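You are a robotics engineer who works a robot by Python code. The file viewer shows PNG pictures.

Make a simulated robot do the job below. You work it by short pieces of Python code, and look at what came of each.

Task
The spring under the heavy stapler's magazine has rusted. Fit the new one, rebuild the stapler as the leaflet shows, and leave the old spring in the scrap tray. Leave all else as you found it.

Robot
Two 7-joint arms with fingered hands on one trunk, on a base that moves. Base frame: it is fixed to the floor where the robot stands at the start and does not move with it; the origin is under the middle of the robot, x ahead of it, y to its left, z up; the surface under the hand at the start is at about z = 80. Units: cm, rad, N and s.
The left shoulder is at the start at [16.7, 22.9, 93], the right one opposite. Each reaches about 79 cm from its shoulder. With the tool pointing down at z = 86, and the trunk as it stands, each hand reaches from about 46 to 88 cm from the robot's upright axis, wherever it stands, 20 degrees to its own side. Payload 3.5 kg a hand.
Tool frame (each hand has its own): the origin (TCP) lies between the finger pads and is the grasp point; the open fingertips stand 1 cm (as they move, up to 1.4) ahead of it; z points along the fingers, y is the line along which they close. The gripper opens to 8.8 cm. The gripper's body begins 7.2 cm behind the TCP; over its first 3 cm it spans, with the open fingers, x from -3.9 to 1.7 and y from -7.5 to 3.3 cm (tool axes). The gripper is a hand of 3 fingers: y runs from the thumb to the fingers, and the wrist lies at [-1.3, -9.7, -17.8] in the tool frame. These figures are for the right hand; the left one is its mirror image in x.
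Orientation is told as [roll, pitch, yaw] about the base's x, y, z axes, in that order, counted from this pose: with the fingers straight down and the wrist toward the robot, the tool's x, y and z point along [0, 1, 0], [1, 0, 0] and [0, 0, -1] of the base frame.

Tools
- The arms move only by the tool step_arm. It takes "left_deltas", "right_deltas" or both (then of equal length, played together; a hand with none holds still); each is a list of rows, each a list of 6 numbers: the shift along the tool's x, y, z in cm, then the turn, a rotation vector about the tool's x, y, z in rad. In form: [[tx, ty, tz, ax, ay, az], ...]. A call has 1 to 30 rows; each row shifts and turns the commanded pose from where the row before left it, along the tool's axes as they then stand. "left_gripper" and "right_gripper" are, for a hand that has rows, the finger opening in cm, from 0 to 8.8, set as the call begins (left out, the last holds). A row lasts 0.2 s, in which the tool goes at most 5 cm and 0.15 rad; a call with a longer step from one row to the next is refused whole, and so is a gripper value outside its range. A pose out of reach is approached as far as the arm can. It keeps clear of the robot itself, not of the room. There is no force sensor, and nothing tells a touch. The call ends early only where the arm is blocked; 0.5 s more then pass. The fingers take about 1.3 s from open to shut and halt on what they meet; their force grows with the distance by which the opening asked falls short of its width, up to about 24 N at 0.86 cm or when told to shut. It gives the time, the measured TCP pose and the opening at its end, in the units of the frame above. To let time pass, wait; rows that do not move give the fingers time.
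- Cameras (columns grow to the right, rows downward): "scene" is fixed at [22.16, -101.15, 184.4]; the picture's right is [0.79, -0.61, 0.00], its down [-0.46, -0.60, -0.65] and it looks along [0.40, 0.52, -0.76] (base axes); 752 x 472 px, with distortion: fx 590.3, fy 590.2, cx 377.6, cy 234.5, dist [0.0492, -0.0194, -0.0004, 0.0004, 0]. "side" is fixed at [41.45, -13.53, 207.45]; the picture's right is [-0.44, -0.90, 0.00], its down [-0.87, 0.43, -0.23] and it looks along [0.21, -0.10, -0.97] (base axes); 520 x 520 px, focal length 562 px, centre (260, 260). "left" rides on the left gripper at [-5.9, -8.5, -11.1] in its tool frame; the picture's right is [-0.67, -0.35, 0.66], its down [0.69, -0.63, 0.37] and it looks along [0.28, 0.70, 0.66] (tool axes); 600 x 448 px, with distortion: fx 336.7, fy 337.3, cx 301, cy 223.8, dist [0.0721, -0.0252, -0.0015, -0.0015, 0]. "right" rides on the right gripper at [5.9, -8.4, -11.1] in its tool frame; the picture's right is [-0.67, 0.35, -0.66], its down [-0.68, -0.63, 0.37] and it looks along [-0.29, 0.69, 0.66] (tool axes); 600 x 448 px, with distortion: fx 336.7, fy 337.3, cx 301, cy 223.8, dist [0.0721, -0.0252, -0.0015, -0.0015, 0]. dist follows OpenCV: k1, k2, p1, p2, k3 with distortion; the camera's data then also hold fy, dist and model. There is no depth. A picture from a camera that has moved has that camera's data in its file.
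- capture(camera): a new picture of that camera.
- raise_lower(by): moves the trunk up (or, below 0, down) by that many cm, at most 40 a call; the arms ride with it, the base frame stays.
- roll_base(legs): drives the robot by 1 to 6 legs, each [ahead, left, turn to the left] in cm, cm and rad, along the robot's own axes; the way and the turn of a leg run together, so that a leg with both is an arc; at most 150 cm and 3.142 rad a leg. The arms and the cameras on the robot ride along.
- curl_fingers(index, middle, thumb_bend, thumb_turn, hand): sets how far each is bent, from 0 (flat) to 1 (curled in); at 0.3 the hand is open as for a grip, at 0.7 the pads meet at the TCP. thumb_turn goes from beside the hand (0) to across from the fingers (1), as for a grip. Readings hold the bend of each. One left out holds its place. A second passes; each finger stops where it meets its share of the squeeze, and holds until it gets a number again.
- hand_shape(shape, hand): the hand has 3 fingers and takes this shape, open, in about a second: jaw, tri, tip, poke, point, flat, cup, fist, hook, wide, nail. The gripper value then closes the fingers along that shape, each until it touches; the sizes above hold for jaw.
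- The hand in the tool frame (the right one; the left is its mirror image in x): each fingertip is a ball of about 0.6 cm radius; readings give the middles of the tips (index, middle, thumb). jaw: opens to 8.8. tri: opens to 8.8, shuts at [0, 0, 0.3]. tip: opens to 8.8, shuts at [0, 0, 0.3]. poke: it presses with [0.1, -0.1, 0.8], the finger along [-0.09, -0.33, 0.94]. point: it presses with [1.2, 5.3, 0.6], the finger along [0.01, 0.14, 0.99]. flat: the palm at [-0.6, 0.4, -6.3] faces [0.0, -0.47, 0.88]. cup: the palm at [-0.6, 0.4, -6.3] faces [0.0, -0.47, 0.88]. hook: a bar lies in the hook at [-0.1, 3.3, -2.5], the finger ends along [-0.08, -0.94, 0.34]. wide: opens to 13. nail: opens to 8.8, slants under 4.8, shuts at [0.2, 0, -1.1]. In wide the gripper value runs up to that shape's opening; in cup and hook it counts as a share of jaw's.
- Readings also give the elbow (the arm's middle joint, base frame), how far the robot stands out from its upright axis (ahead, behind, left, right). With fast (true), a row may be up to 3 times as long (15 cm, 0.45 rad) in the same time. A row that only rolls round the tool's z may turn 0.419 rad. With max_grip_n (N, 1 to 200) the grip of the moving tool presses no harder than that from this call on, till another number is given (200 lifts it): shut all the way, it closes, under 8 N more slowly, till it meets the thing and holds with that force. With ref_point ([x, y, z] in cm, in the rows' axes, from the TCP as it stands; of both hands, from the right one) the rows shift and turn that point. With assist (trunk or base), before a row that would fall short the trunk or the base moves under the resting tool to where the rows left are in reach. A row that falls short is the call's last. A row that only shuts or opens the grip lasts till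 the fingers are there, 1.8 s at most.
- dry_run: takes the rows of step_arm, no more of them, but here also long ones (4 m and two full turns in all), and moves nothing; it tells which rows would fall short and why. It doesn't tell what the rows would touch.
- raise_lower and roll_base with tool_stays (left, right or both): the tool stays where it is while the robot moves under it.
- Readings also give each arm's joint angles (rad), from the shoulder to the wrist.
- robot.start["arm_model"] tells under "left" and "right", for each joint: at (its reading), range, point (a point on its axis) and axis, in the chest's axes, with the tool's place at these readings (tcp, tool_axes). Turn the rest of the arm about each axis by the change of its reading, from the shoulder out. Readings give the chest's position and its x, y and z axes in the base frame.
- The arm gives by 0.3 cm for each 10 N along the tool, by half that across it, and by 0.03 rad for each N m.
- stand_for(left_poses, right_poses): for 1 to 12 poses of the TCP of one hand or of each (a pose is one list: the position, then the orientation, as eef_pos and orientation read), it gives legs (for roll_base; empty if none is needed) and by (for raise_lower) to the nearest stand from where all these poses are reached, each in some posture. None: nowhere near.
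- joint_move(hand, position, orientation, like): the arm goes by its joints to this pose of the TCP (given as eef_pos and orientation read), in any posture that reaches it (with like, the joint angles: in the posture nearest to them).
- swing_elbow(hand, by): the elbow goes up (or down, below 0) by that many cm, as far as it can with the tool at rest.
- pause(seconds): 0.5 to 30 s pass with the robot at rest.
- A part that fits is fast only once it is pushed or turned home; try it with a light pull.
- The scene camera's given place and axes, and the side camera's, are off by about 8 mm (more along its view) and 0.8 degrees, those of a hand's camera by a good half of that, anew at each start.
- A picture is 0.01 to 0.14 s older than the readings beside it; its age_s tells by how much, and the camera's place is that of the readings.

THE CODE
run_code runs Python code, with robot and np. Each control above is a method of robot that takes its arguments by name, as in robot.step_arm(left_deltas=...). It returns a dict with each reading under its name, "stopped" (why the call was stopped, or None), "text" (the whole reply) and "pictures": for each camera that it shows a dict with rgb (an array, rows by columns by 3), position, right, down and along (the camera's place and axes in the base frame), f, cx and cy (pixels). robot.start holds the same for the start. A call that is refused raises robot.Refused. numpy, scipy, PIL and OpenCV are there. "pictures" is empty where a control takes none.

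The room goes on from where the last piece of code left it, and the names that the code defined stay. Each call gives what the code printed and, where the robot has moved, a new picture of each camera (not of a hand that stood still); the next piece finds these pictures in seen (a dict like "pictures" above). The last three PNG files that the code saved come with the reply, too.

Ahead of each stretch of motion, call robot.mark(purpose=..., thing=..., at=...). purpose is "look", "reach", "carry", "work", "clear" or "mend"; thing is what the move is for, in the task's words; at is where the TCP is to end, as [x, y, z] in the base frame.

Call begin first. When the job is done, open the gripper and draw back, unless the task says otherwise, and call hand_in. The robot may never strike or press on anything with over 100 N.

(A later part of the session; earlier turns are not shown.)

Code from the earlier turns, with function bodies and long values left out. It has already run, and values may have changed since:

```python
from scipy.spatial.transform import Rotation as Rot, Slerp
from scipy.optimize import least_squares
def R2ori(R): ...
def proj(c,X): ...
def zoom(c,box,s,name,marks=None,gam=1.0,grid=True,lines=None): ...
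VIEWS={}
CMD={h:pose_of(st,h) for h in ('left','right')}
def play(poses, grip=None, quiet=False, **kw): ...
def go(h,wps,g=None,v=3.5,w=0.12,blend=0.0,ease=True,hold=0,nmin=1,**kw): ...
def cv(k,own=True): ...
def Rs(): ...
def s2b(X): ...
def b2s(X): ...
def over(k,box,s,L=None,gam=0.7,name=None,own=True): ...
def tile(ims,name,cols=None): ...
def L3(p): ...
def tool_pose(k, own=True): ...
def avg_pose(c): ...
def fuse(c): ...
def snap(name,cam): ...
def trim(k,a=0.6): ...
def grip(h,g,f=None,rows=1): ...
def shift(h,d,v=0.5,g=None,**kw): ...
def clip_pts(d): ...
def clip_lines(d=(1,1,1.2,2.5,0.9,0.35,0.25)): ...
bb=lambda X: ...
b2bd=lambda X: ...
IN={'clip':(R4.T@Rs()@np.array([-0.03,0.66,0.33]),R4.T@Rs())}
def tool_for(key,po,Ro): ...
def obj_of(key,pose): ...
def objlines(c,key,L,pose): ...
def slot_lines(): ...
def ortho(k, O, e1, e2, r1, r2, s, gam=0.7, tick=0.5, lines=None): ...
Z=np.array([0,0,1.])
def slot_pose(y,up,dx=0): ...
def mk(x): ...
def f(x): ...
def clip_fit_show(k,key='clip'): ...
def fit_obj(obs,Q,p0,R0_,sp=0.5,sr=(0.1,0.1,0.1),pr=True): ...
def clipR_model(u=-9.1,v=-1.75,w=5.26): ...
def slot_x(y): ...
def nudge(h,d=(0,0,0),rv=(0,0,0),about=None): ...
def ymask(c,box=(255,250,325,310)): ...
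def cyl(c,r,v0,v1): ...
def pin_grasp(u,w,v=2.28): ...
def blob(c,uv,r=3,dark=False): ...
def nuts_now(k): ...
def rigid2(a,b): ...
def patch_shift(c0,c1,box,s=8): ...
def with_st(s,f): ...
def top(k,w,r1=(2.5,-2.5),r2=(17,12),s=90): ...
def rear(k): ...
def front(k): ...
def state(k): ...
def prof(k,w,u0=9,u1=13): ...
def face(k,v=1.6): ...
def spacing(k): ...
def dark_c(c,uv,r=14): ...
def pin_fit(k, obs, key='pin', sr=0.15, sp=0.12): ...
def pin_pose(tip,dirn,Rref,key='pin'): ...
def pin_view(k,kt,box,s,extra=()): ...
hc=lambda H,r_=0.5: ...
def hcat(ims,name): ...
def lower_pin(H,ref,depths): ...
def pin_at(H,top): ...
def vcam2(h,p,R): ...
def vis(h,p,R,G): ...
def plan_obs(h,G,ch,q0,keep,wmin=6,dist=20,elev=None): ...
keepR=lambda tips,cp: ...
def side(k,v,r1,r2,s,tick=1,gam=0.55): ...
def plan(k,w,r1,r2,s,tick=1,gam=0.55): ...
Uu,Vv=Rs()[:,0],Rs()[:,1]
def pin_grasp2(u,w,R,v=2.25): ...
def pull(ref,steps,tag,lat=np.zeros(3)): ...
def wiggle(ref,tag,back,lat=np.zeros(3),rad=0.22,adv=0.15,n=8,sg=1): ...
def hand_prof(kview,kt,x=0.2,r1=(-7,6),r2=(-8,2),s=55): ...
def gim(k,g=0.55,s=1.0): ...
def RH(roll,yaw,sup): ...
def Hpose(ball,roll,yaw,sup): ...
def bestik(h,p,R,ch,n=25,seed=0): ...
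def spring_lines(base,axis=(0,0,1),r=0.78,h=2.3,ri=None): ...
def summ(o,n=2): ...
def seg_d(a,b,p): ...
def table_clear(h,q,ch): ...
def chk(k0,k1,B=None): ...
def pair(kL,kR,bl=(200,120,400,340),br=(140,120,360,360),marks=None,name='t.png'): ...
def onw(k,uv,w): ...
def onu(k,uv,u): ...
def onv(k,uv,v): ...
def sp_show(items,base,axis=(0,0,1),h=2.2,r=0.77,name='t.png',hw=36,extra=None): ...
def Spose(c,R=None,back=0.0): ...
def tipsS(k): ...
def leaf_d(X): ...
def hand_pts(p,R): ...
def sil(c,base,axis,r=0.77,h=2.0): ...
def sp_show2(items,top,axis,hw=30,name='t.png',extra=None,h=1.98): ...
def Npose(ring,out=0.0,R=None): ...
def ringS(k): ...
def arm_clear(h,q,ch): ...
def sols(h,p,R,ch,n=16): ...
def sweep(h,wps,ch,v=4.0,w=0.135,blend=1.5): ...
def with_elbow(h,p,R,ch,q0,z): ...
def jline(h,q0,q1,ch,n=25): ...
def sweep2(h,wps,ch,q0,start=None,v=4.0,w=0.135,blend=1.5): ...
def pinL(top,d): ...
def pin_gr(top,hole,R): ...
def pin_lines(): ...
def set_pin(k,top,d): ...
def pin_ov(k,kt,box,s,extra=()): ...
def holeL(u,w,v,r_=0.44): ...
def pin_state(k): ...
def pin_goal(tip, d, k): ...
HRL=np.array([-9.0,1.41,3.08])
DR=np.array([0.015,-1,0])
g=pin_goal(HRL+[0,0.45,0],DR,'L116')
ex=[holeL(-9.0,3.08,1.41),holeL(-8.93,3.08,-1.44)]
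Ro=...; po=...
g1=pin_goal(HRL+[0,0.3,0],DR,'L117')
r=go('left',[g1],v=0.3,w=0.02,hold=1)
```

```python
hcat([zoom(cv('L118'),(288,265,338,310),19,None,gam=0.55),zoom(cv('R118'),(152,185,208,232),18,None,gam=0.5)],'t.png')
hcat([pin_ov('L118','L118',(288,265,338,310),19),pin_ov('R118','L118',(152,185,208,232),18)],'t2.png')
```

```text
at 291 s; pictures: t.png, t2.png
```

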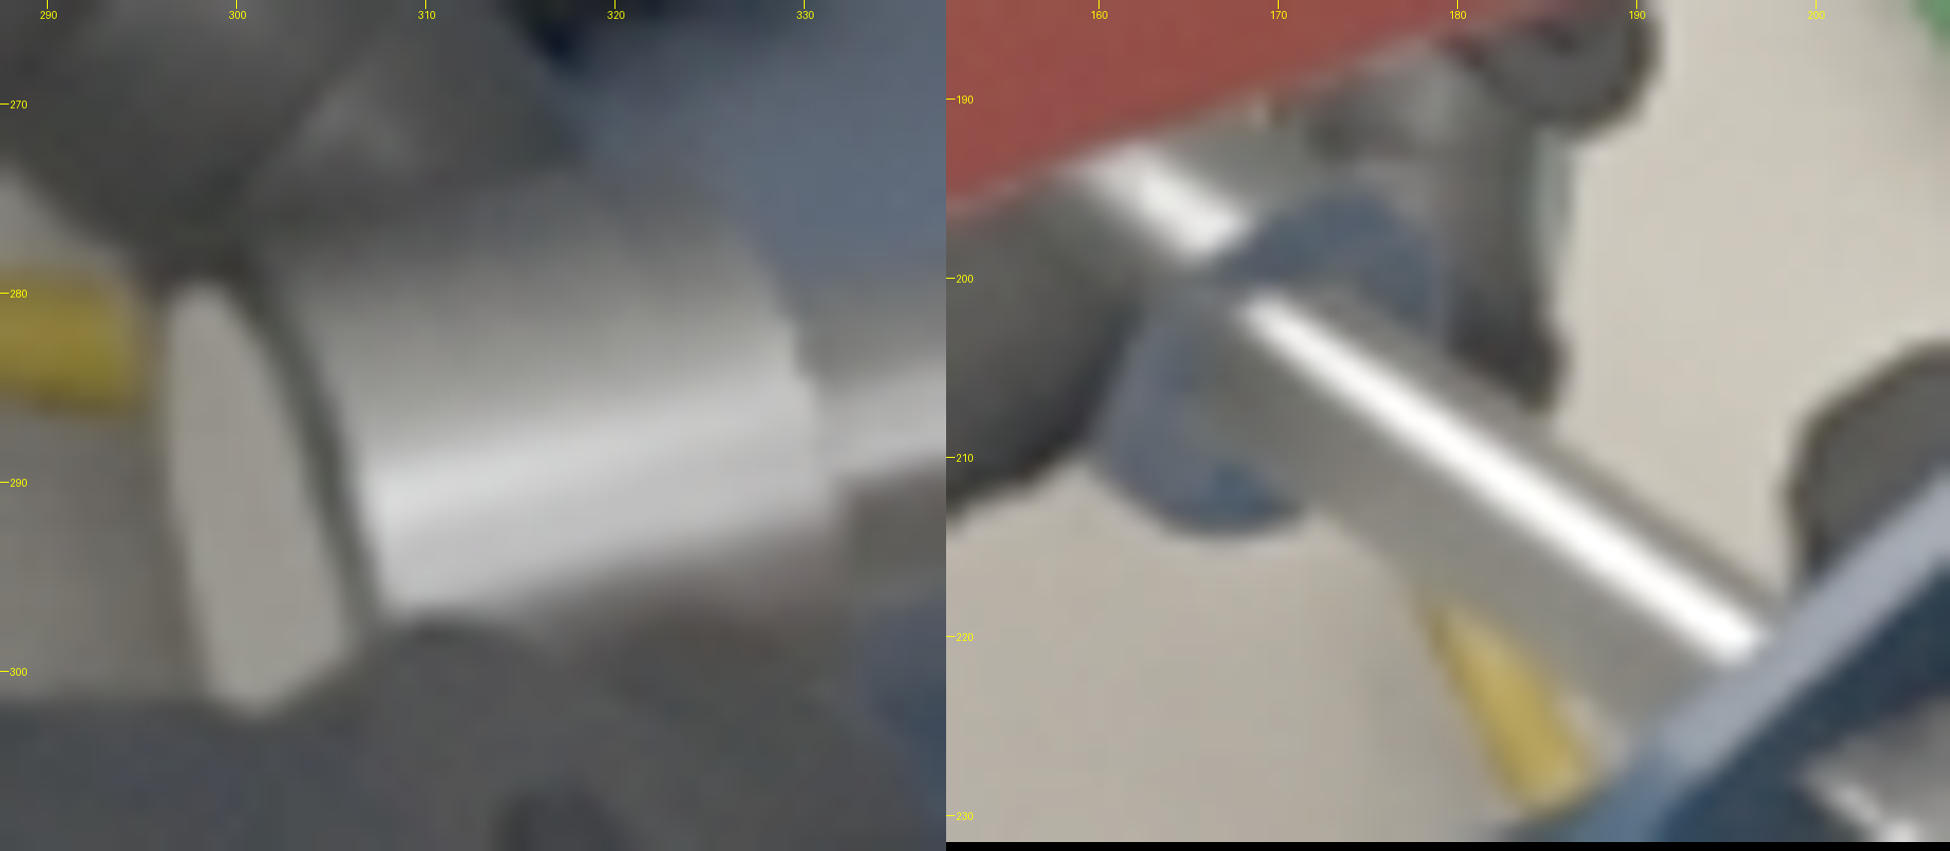

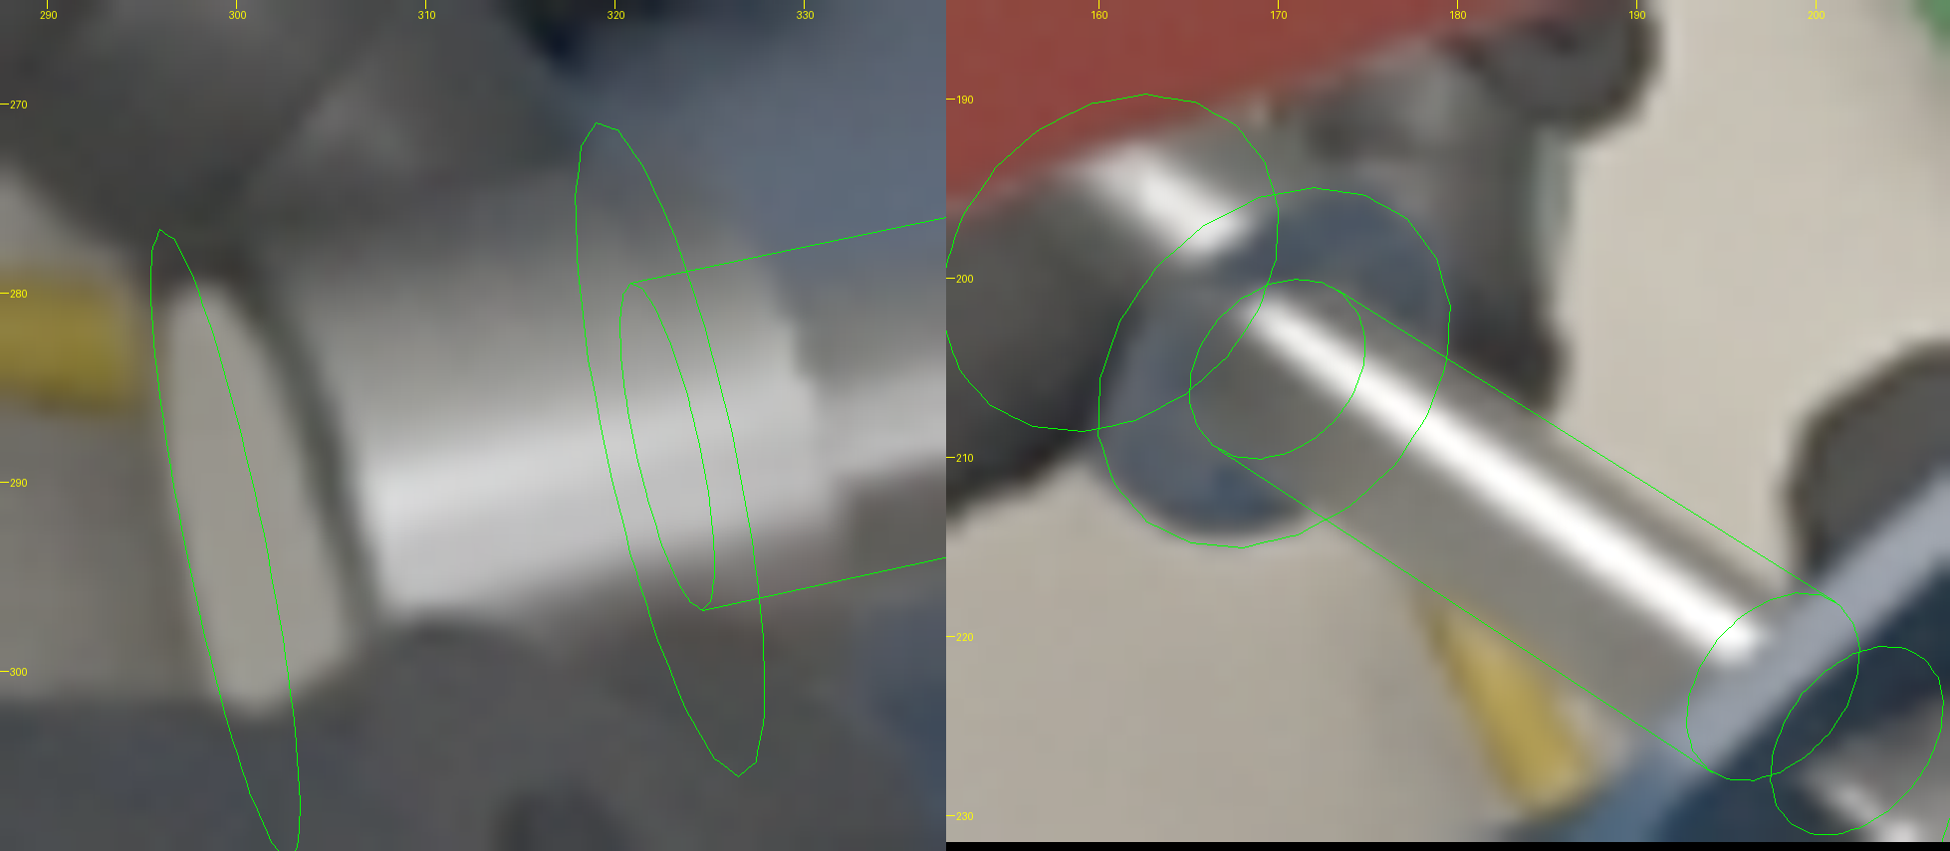

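```python
def dcurve(C,P):
    # signed-less distance from points P to polyline C
    A,B=C[:-1],C[1:]; out=[]
    for p in P:
        t=np.clip(np.einsum('ij,ij->i',p-A,B-A)/np.maximum(np.einsum('ij,ij->i',B-A,B-A),1e-9),0,1); Qp=A+t[:,None]*(B-A); d=np.linalg.norm(Qp-p,axis=1); i=d.argmin()
        e=B[i]-A[i]; out.append(d[i]*np.sign(e[0]*(p-A[i])[1]-e[1]*(p-A[i])[0]))
    return np.array(out)
def pin_fit2(k,obs,sr=0.3,sp=0.3):
    # obs: (view, kind, params, points): kind 'c' circle (z, r or None=free), 's' shaft outline
    pose=tool_pose(k); po,Ro=obj_of('pin',pose); t=np.linspace(0,2*np.pi,49); cams={o[0]:cv(o[0]) for o in obs}
    def mk(x):
        Rm=Ro@Rot.from_rotvec([x[3],x[4],0]).as_matrix(); return po+x[:3],Rm
    def f(x):
        p,Rm=mk(x); out=[]
        for v,kind,par,P in obs:
            c=cams[v]; P=np.array(P,float)
            if kind=='c':
                z,r_=par; r_=0.7+x[5] if r_ is None else r_; z=z+(x[6] if z<-1 else 0)
                out+=list(dcurve(proj(c,p+Rm[:,2]*z+r_*(np.outer(np.cos(t),Rm[:,0])+np.outer(np.sin(t),Rm[:,1]))),P)/0.4)
            else:
                D=np.array([dcurve(proj(c,l),P) for l in sil(c,p-Rm[:,2],Rm[:,2],0.39+x[7],6)]); out+=list(D[np.abs(D).argmin(0),range(len(P))]/0.4)
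        return np.r_[out,x[:3]/sp,x[3:5]/sr,x[5:]/0.05]
    s_=least_squares(f,np.zeros(8),loss='soft_l1',x_scale=0.05); p,Rm=mk(s_.x); print('pin fit',s_.x.round(3),(s_.fun[:-8]*0.4).round(1))
    IN['pin']=(pose[1].T@(p-pose[0]),pose[1].T@Rm); return p,Rm
obs=[('L118','c',(-1.12,None),[(296.2,284),(296.2,290),(297.2,295),(298.5,300.5),(298,279.6),(300.3,282),(302.3,286),(303.8,290.5),(305,295),(305.7,298.5)]),
('L118','c',(0,0.8),[(325,275.5),(328,280),(330,284.5),(331.5,289),(332.3,294)]),
('L118','s',None,[(340,278.7),(383,267.2),(340,294.5),(385,283.7),(400,263.7),(400,281)]),
('R118','c',(0,0.8),[(160,209.5),(163,213),(167.5,214.5),(171,213.3),(179,201),(177,196.8),(173.5,195),(169.5,196.8)]),
('R118','s',None,[(186,209.3),(197,217.2),(173,213.5),(178,217.3)])]
pin_fit2('L118',obs); print(pin_state('L118'),IN['pin'][0].round(2),IN['pin'][1][:,2].round(3))
hcat([pin_ov('L118','L118',(280,230,450,330),6.5,ex),pin_ov('R118','L118',(140,170,260,270),6.5,ex)],'t.png')
```

```text
pin fit [-0.069 -0.112  0.096 -0.078  0.082 -0.005 -0.075 -0.005] [ 0.1 -0.2 -0.1 -0.2  0.1  0.1 -0.  -0.  -0.1 -0.2  1.   0.4  0.  -0.3 -0.2  1.6 -0.2  0.  -0.   0.1  0.9 -0.3 -0.9  0.   0.1  0.3 -0.   0.2 -1.1 -0.5 -0.2
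 -0.5 -0.3]
(array([-8.888,  1.636,  2.622]), array([ 0.064, -0.993, -0.103])) [-0.51 -0.03  0.65] [-0.665 -0.035  0.746]
at 291 s; pictures: t.png
```

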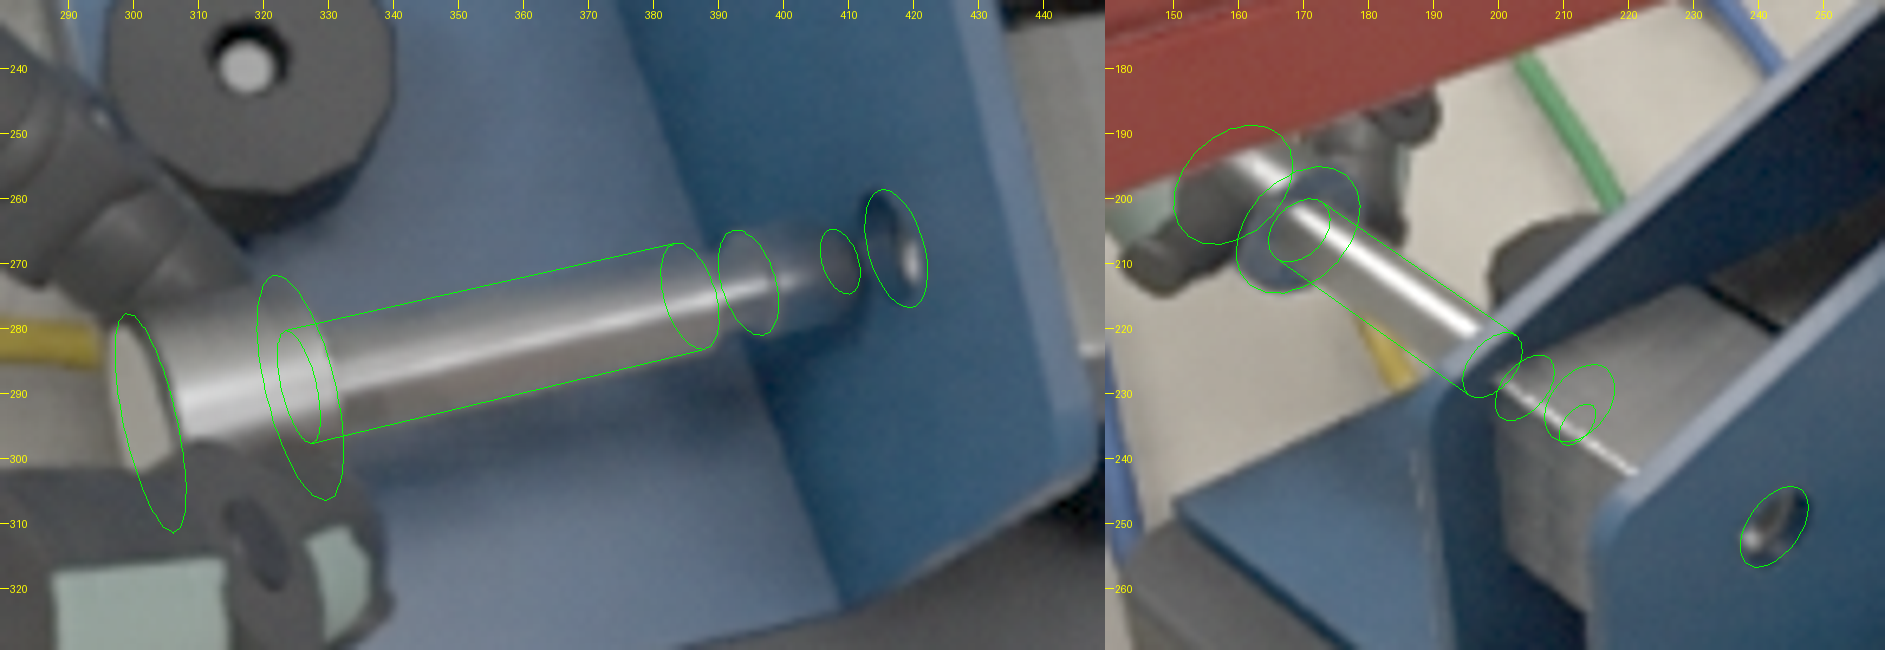

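```python
t,M=IN['pin']; dd=M[:,2]*0.8+np.array([-0.719,-0.113,0.685])*0.2; dd/=np.linalg.norm(dd)
Q=Rot.from_rotvec(np.cross(M[:,2],dd)).as_matrix(); IN['pin']=(t*0.8+np.array([-0.42,0.1,0.64])*0.2,Q@M); print(pin_state('L118'))
g1=pin_goal(HRL+[0,0.22,0],DR,'L118'); g2=pin_goal(HRL+[0,-0.3,0],DR,'L118')
robot.mark(purpose='work',thing='the rear pin, through cheeks and magazine',at=L3(pin_goal(HRL+[0,-4.45,0],DR,'L118')[0]))
r=go('left',[g1,g2],v=0.2,w=0.02,hold=1)
snap('L119','left');snap('R119','right'); print(r['left_fingertips'],pin_state('L119'))
hcat([pin_ov('L119','L119',(280,230,450,330),6.5,ex),pin_ov('R119','L119',(140,170,260,270),6.5,ex)],'t.png')
zoom(cv('L119'),(370,235,440,295),14,'t2.png',gam=0.55)
```

```text
(array([-8.909,  1.644,  2.694]), array([ 0.055, -0.995, -0.082]))
left p [57.5   9.82 85.24] o [-0.806  0.35   0.306] gap 0.97 err [0.205 0.011 0.012] [-0.    -0.002 -0.002] q [ 1.792  1.656 -1.011  2.234  1.841 -1.075  2.149]
[[-0.17, 1.01, 0.34], [0.71, -0.22, -4.83], [-0.12, -1.23, 0.31]] (array([-8.788,  1.14 ,  3.095]), array([ 0.013, -1.   , -0.001]))
at 293 s; pictures: scene, left, side, t.png, t2.png
```

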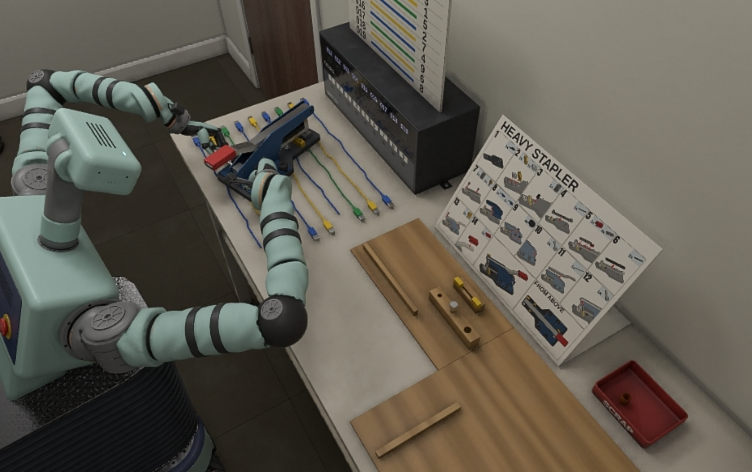

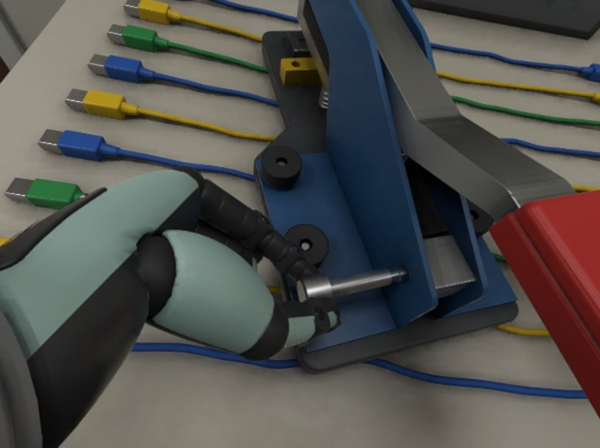

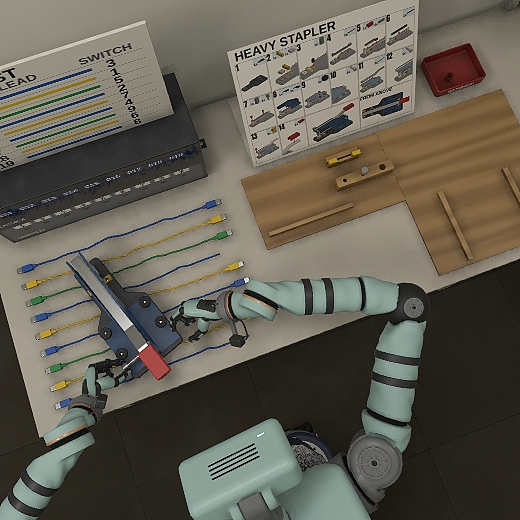

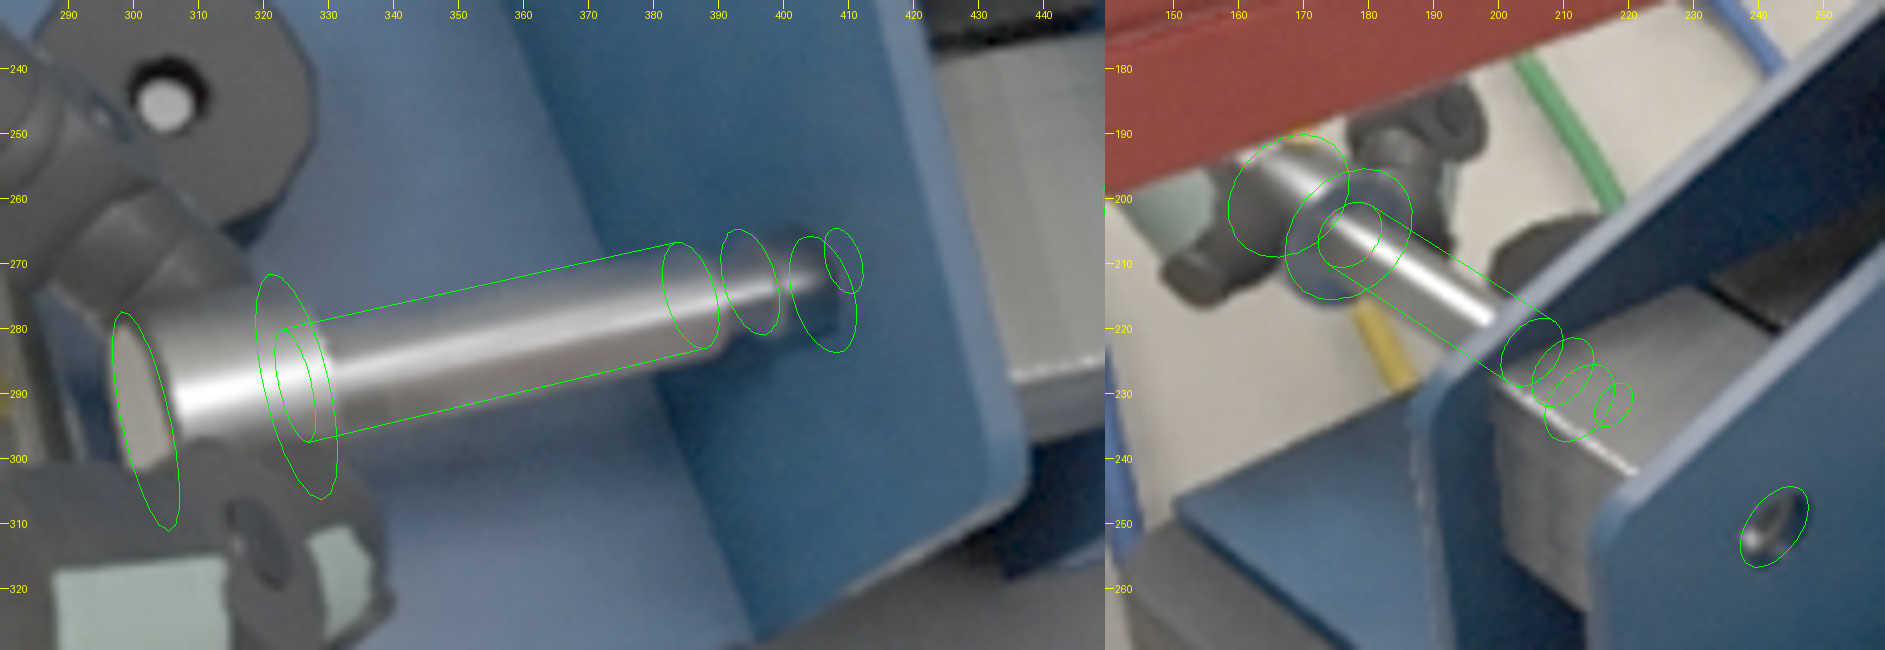

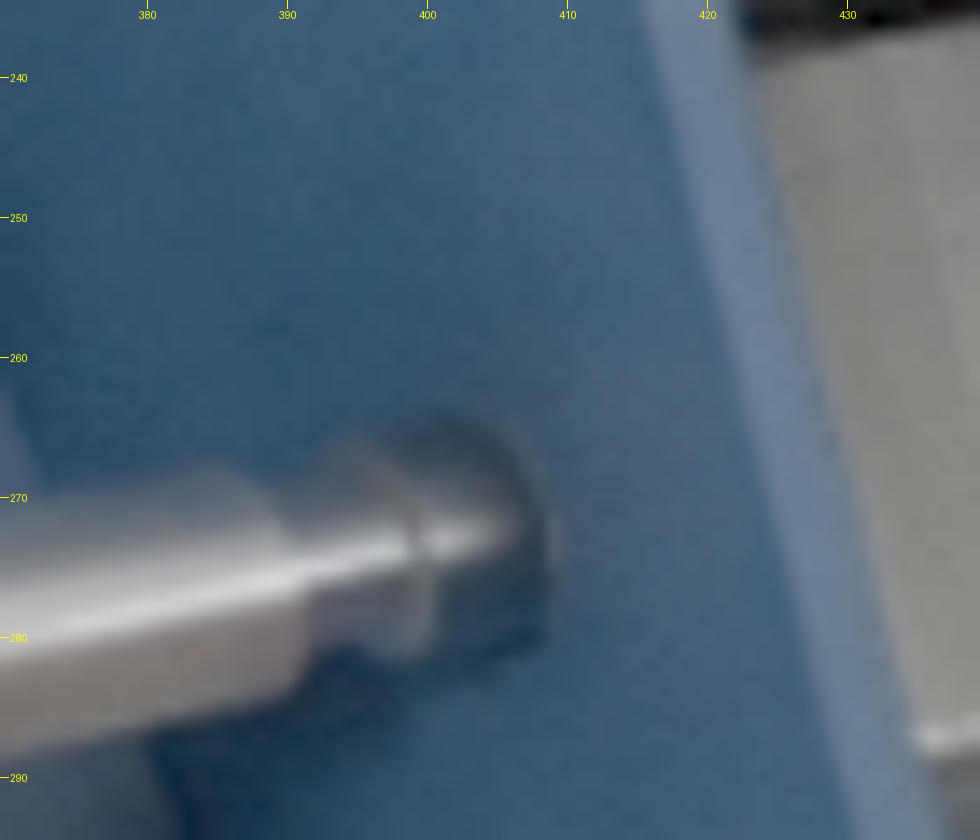

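```python
CNT=[120]
def push(steps,ref,refR,boxR,lat=np.zeros(3),dirn=None,hb=(296,276,334,298),lim=0.2):
    dirn=Rs()@(DR if dirn is None else dirn)
    for i,d in enumerate(steps):
        r=shift('left',dirn*d+(Rs()@lat if i==0 else 0),v=max(0.2,abs(d)/2.5),quiet=True,hold=1); n=CNT[0]; CNT[0]+=1
        kL,kR='L%d'%n,'R%d'%n; snap(kL,'left'); snap(kR,'right')
        e=(tool_pose(kL)[0]-CMD['left'][0])@Rs(); s=patch_shift(VIEWS[ref],VIEWS[kL],hb); sR_=patch_shift(VIEWS[refR],VIEWS[kR],boxR)
        print(kL,'tip',pin_state(kL)[0].round(2),'err',e.round(2),'head',s,'stapler',sR_,'gap',r['left_finger_gap'])
        if e[1]>lim or s[0]<-2.5 or s[2]<0.7 or np.abs(sR_[:2]).max()>1.3: return kL,kR,False
    return kL,kR,True
BR=(212,235,235,275)
print('err now',((tool_pose('L119')[0]-CMD['left'][0])@Rs()).round(2))
kL,kR,ok=push([0.45,0.45,0.45],'L119','R119',BR,lat=np.array([-0.12,0,0]))
hcat([pin_ov(kL,kL,(280,230,450,330),6.5,ex),pin_ov(kR,kL,(140,170,260,270),6.5,ex)],'t.png')
```

```text
err now [ 0.25 -0.01  0.03]
L120 tip [-9.05  0.71  3.04] err [ 0.1   0.01 -0.02] head [-1.36  0.51  0.98] stapler [ 0.31 -0.06  0.99] gap 0.89
L121 tip [-9.05  0.3   3.05] err [ 0.08  0.04 -0.02] head [-1.04  0.37  0.98] stapler [ 0.31 -0.14  0.99] gap 0.89
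L122 tip [-9.01  0.09  3.13] err [0.11 0.29 0.07] head [-3.98  1.37  0.97] stapler [1.55 0.95 0.98] gap 0.89
at 296 s; pictures: scene, left, side, t.png
```

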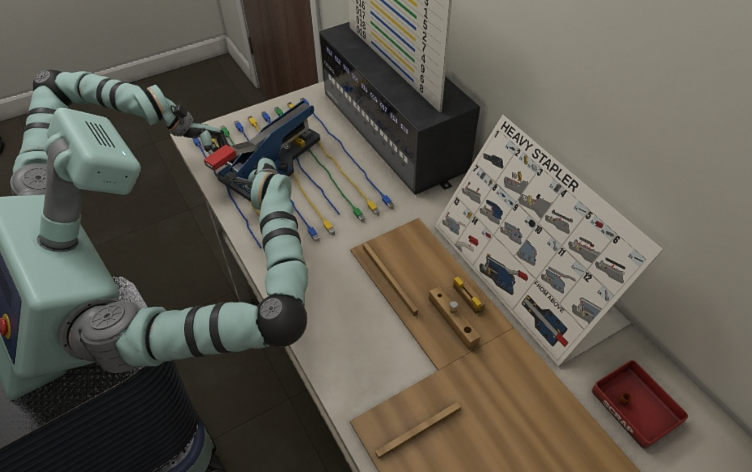

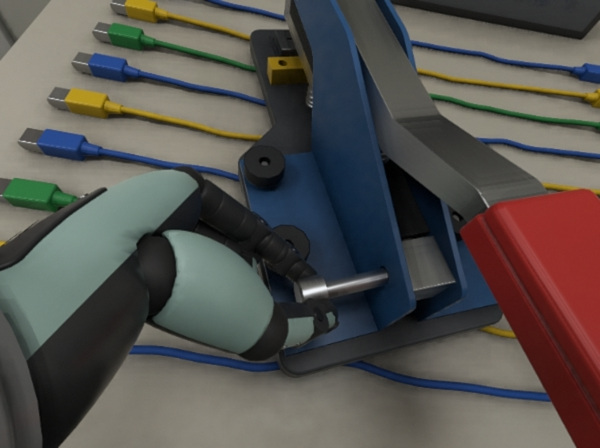

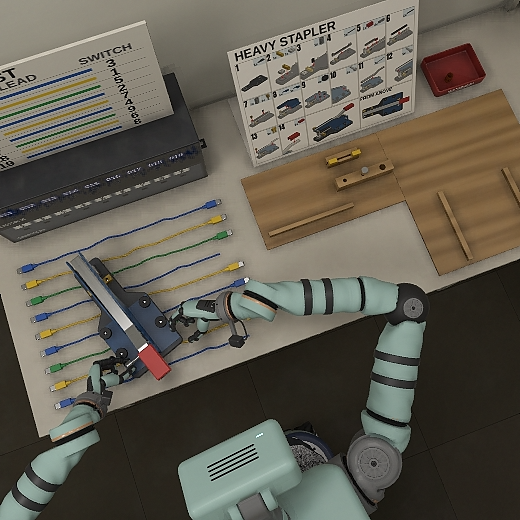

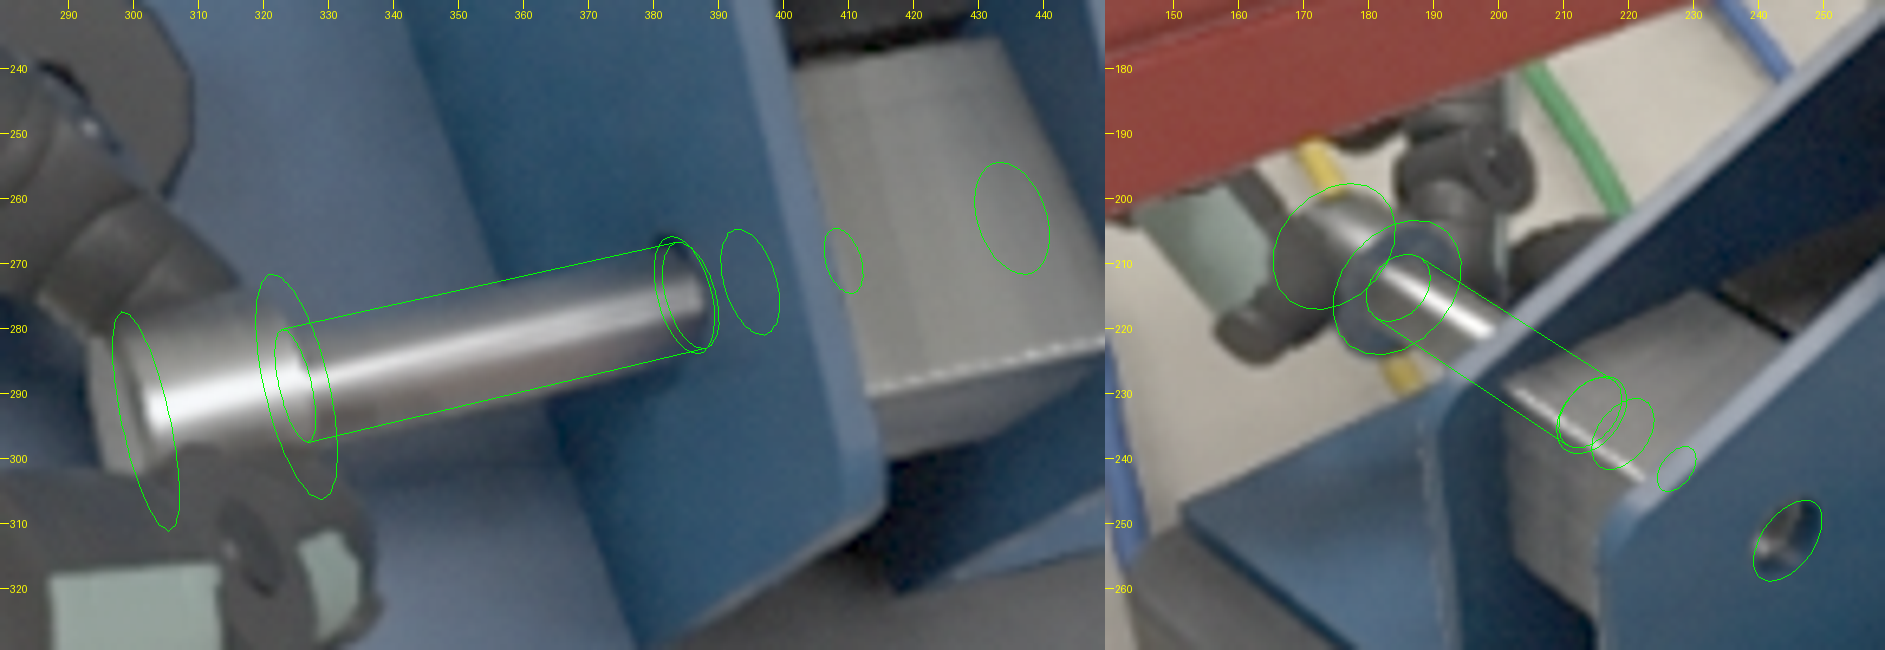

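```python
def wig(ref,refR,boxR,back,rad=0.3,adv=0.15,lat=np.zeros(3),n=8,a0=1.57,hb=(296,276,334,298),turn=6.28):
    p,R=CMD['left']; c0=p+Rs()@lat+Vv*back
    ps=[(c0,R)]+[(c0+rad*(np.cos(a0+a)*Z+np.sin(a0+a)*Uu)-Vv*adv*a/turn,R) for a in np.linspace(0,turn,n+1)]+[(c0-Vv*adv,R)]*2
    r=play({'left':ps},quiet=True); n=CNT[0]; CNT[0]+=1; kL,kR='L%d'%n,'R%d'%n; snap(kL,'left'); snap(kR,'right')
    e=(tool_pose(kL)[0]-CMD['left'][0])@Rs(); s=patch_shift(VIEWS[ref],VIEWS[kL],hb); sR_=patch_shift(VIEWS[refR],VIEWS[kR],boxR)
    print(kL,'tip',pin_state(kL)[0].round(2),'err',e.round(2),'head',s,'stapler',sR_,'gap',r['left_finger_gap']); return kL,kR
kL,kR=wig('L119','R119',BR,back=0.22,rad=0.3,adv=0.12,lat=np.array([0.05,0,0]))
hcat([pin_ov(kL,kL,(280,230,450,330),6.5,ex),pin_ov(kR,kL,(140,170,260,270),6.5,ex)],'t.png')
zoom(cv(kL),(355,245,415,300),14,'t2.png',gam=0.55)
```

```text
L123 tip [-8.94 -0.22  3.04] err [ 0.14 -0.12 -0.03] head [-1.75  0.29  0.97] stapler [-0.36 -0.58  0.97] gap 0.88
at 299 s; pictures: scene, side, t.png, t2.png
```

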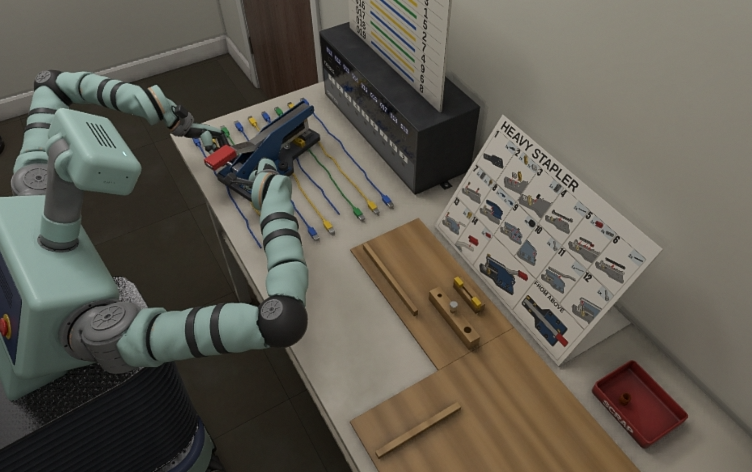

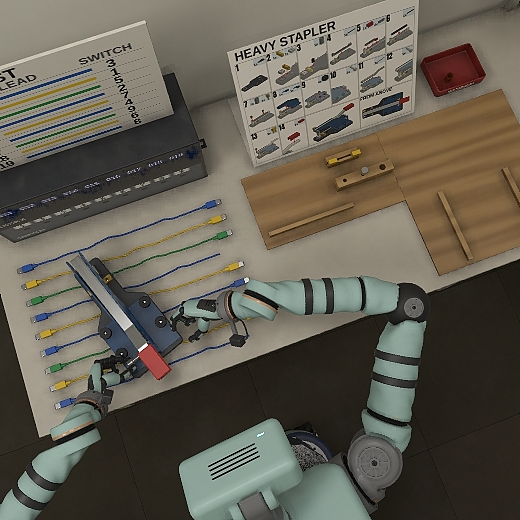

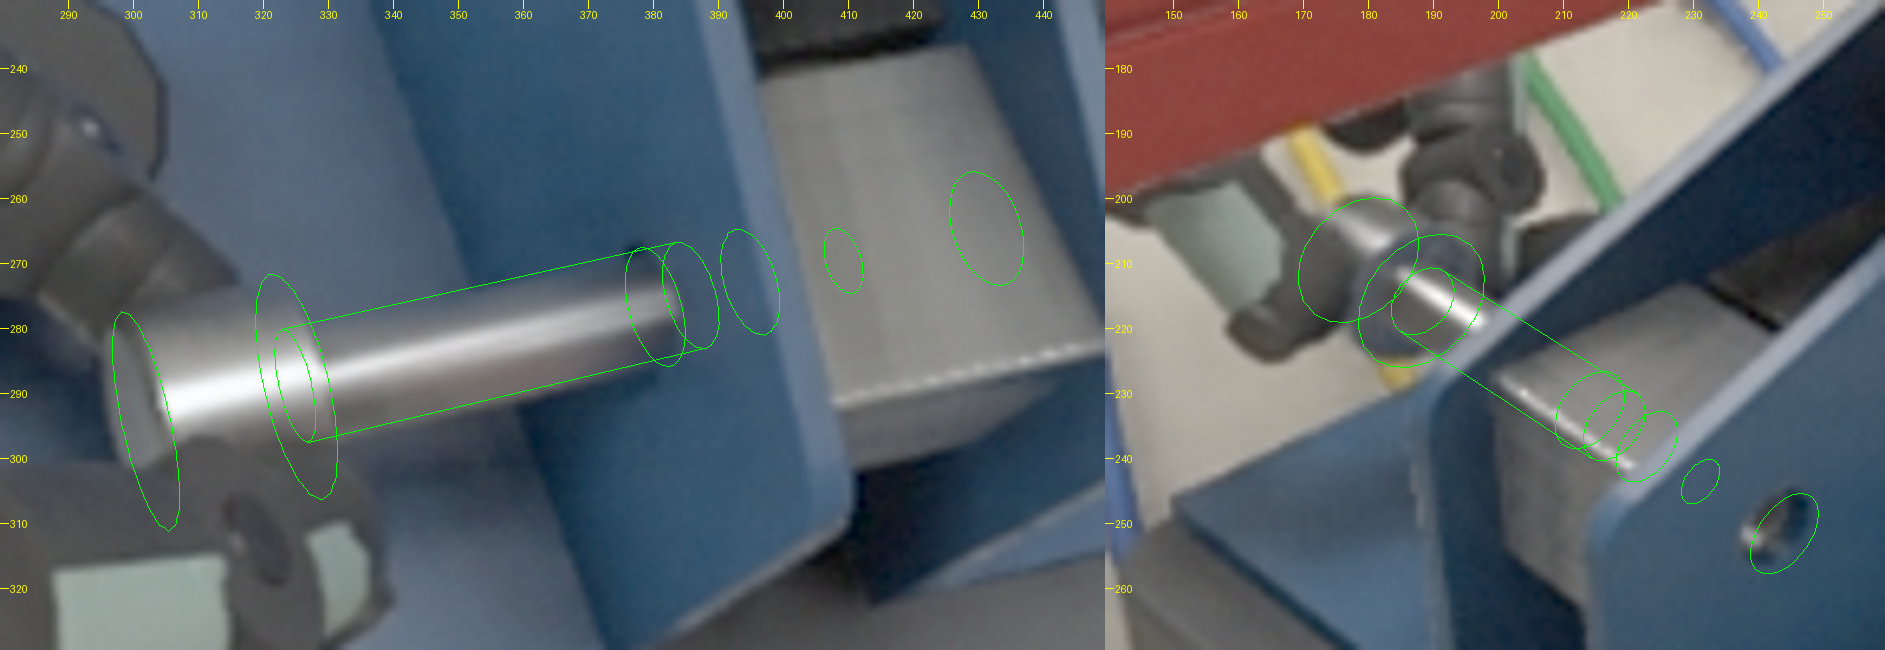

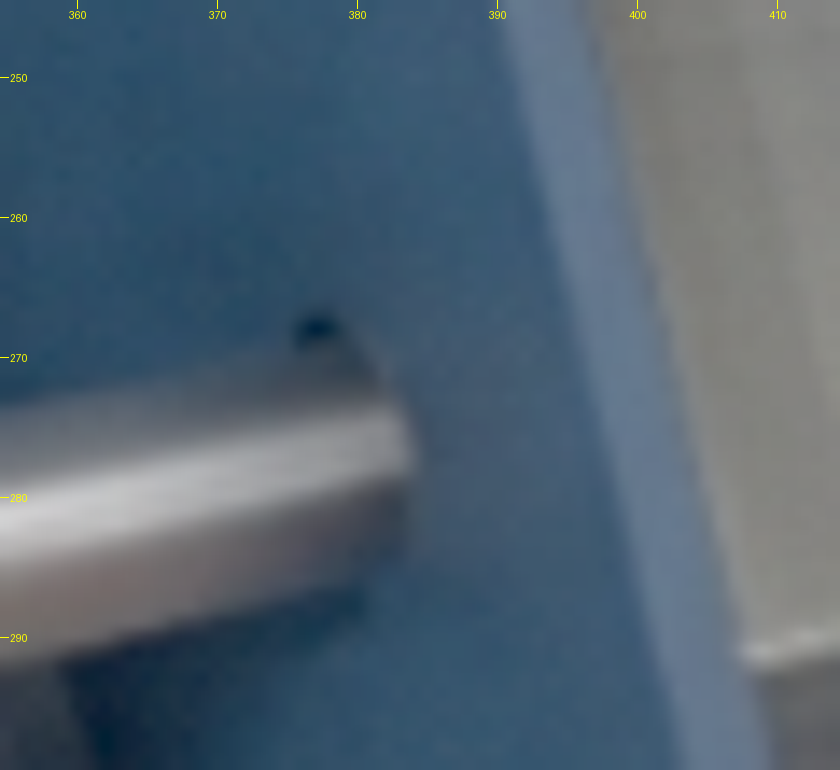

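```python
kL,kR,ok=push([0.4,0.45,0.45,0.45,0.45,0.4],'L123','R123',BR,lat=np.array([0.03,0,0]),lim=0.17)
hcat([pin_ov(kL,kL,(280,230,450,330),6.5,ex),pin_ov(kR,kL,(150,180,270,280),6.5,ex)],'t.png')
```

```text
L124 tip [-8.94 -0.51  3.22] err [ 0.1  -0.02  0.15] head [ 0.39 -0.02  0.99] stapler [0.89 0.6  0.97] gap 0.88
L125 tip [-8.99 -0.93  3.16] err [0.05 0.01 0.1 ] head [-0.38  0.03  0.99] stapler [0.38 0.27 0.97] gap 0.88
L126 tip [-8.99 -1.4   3.05] err [ 0.04 -0.   -0.01] head [-1.28  0.28  0.99] stapler [0.19 0.14 0.99] gap 0.94
L127 tip [-8.88 -1.91  3.07] err [ 0.14 -0.06  0.01] head [-1.27  0.66  0.98] stapler [0.26 0.14 0.99] gap 0.94
L128 tip [-8.86 -2.27  3.17] err [0.16 0.02 0.1 ] head [-1.26  0.82  0.98] stapler [0.57 0.47 0.97] gap 0.94
L129 tip [-8.85 -2.77  3.13] err [ 0.15 -0.08  0.07] head [-1.92  0.97  0.97] stapler [0.81 0.4  0.98] gap 0.94
at 306 s; pictures: scene, left, side, t.png
```

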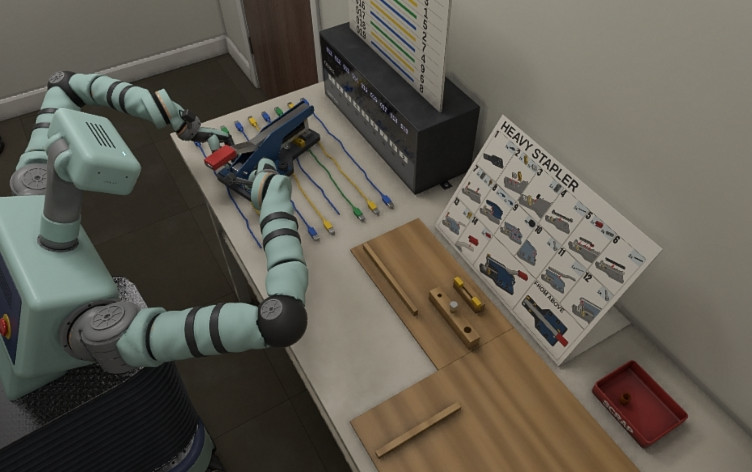

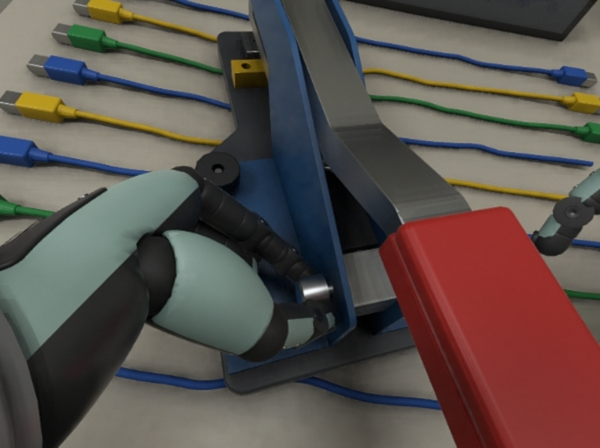

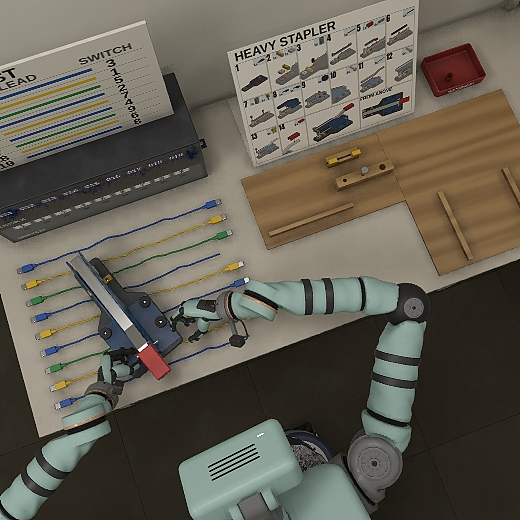

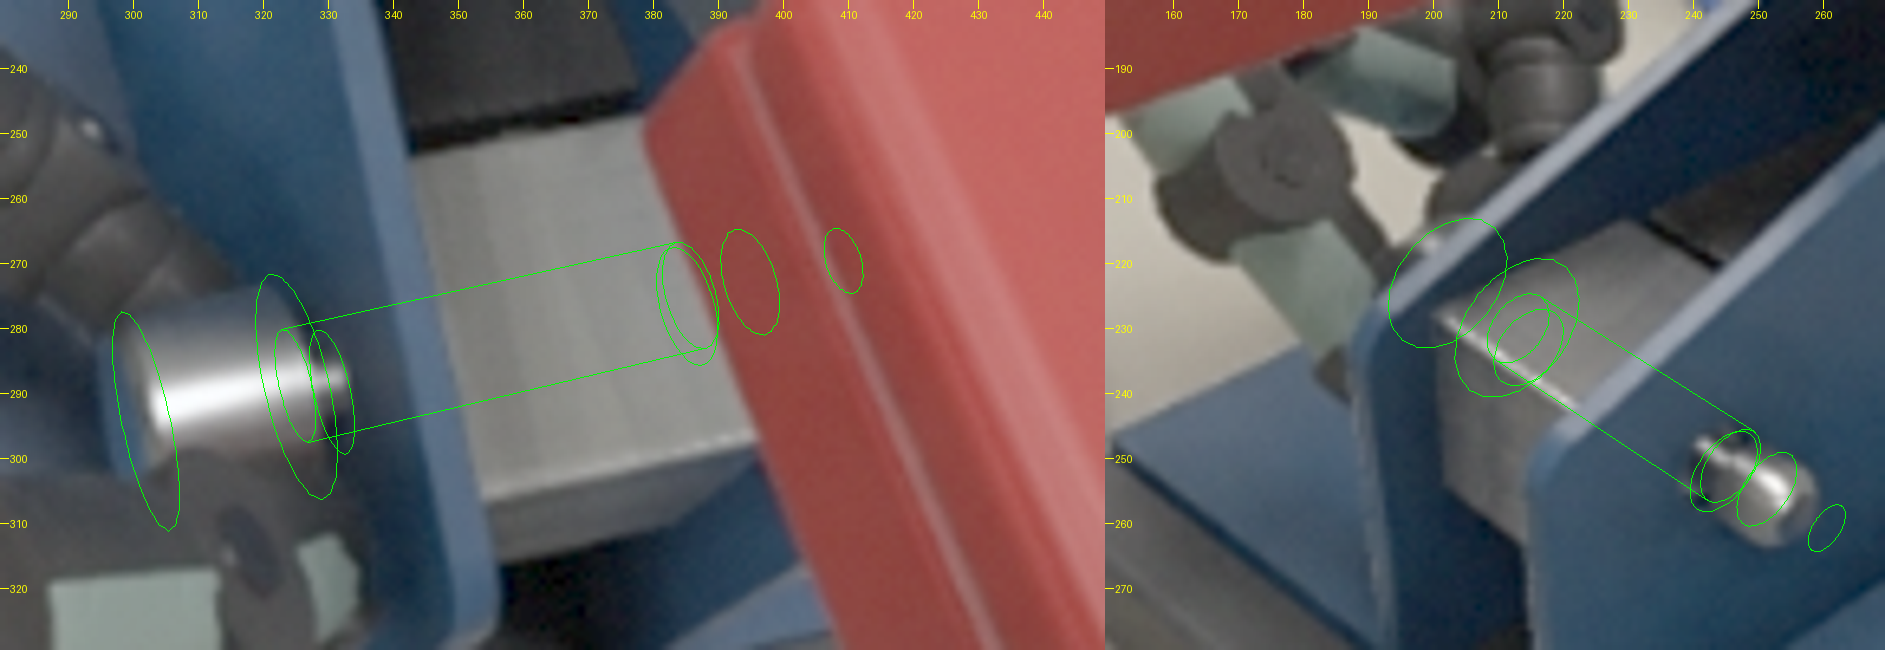

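```python
kL,kR,ok=push([0.38],'L129','R129',BR,lat=np.array([-0.06,0,-0.03]),lim=0.17)
hcat([zoom(cv(kL),(285,255,365,325),12,None,gam=0.55),zoom(cv(kR),(220,230,280,280),16,None,gam=0.5)],'t.png')
tile([plan(k,3.07,(-11,-6.5),(-4,4),110) for k in (kL,'L54',kR,'R54')],'t2.png',4)
```

```text
L130 tip [-8.88 -2.83  3.12] err [0.18 0.25 0.09] head [-1.32  0.67  0.99] stapler [1.03 0.79 0.99] gap 0.95
at 306 s; pictures: scene, side, t.png, t2.png
```

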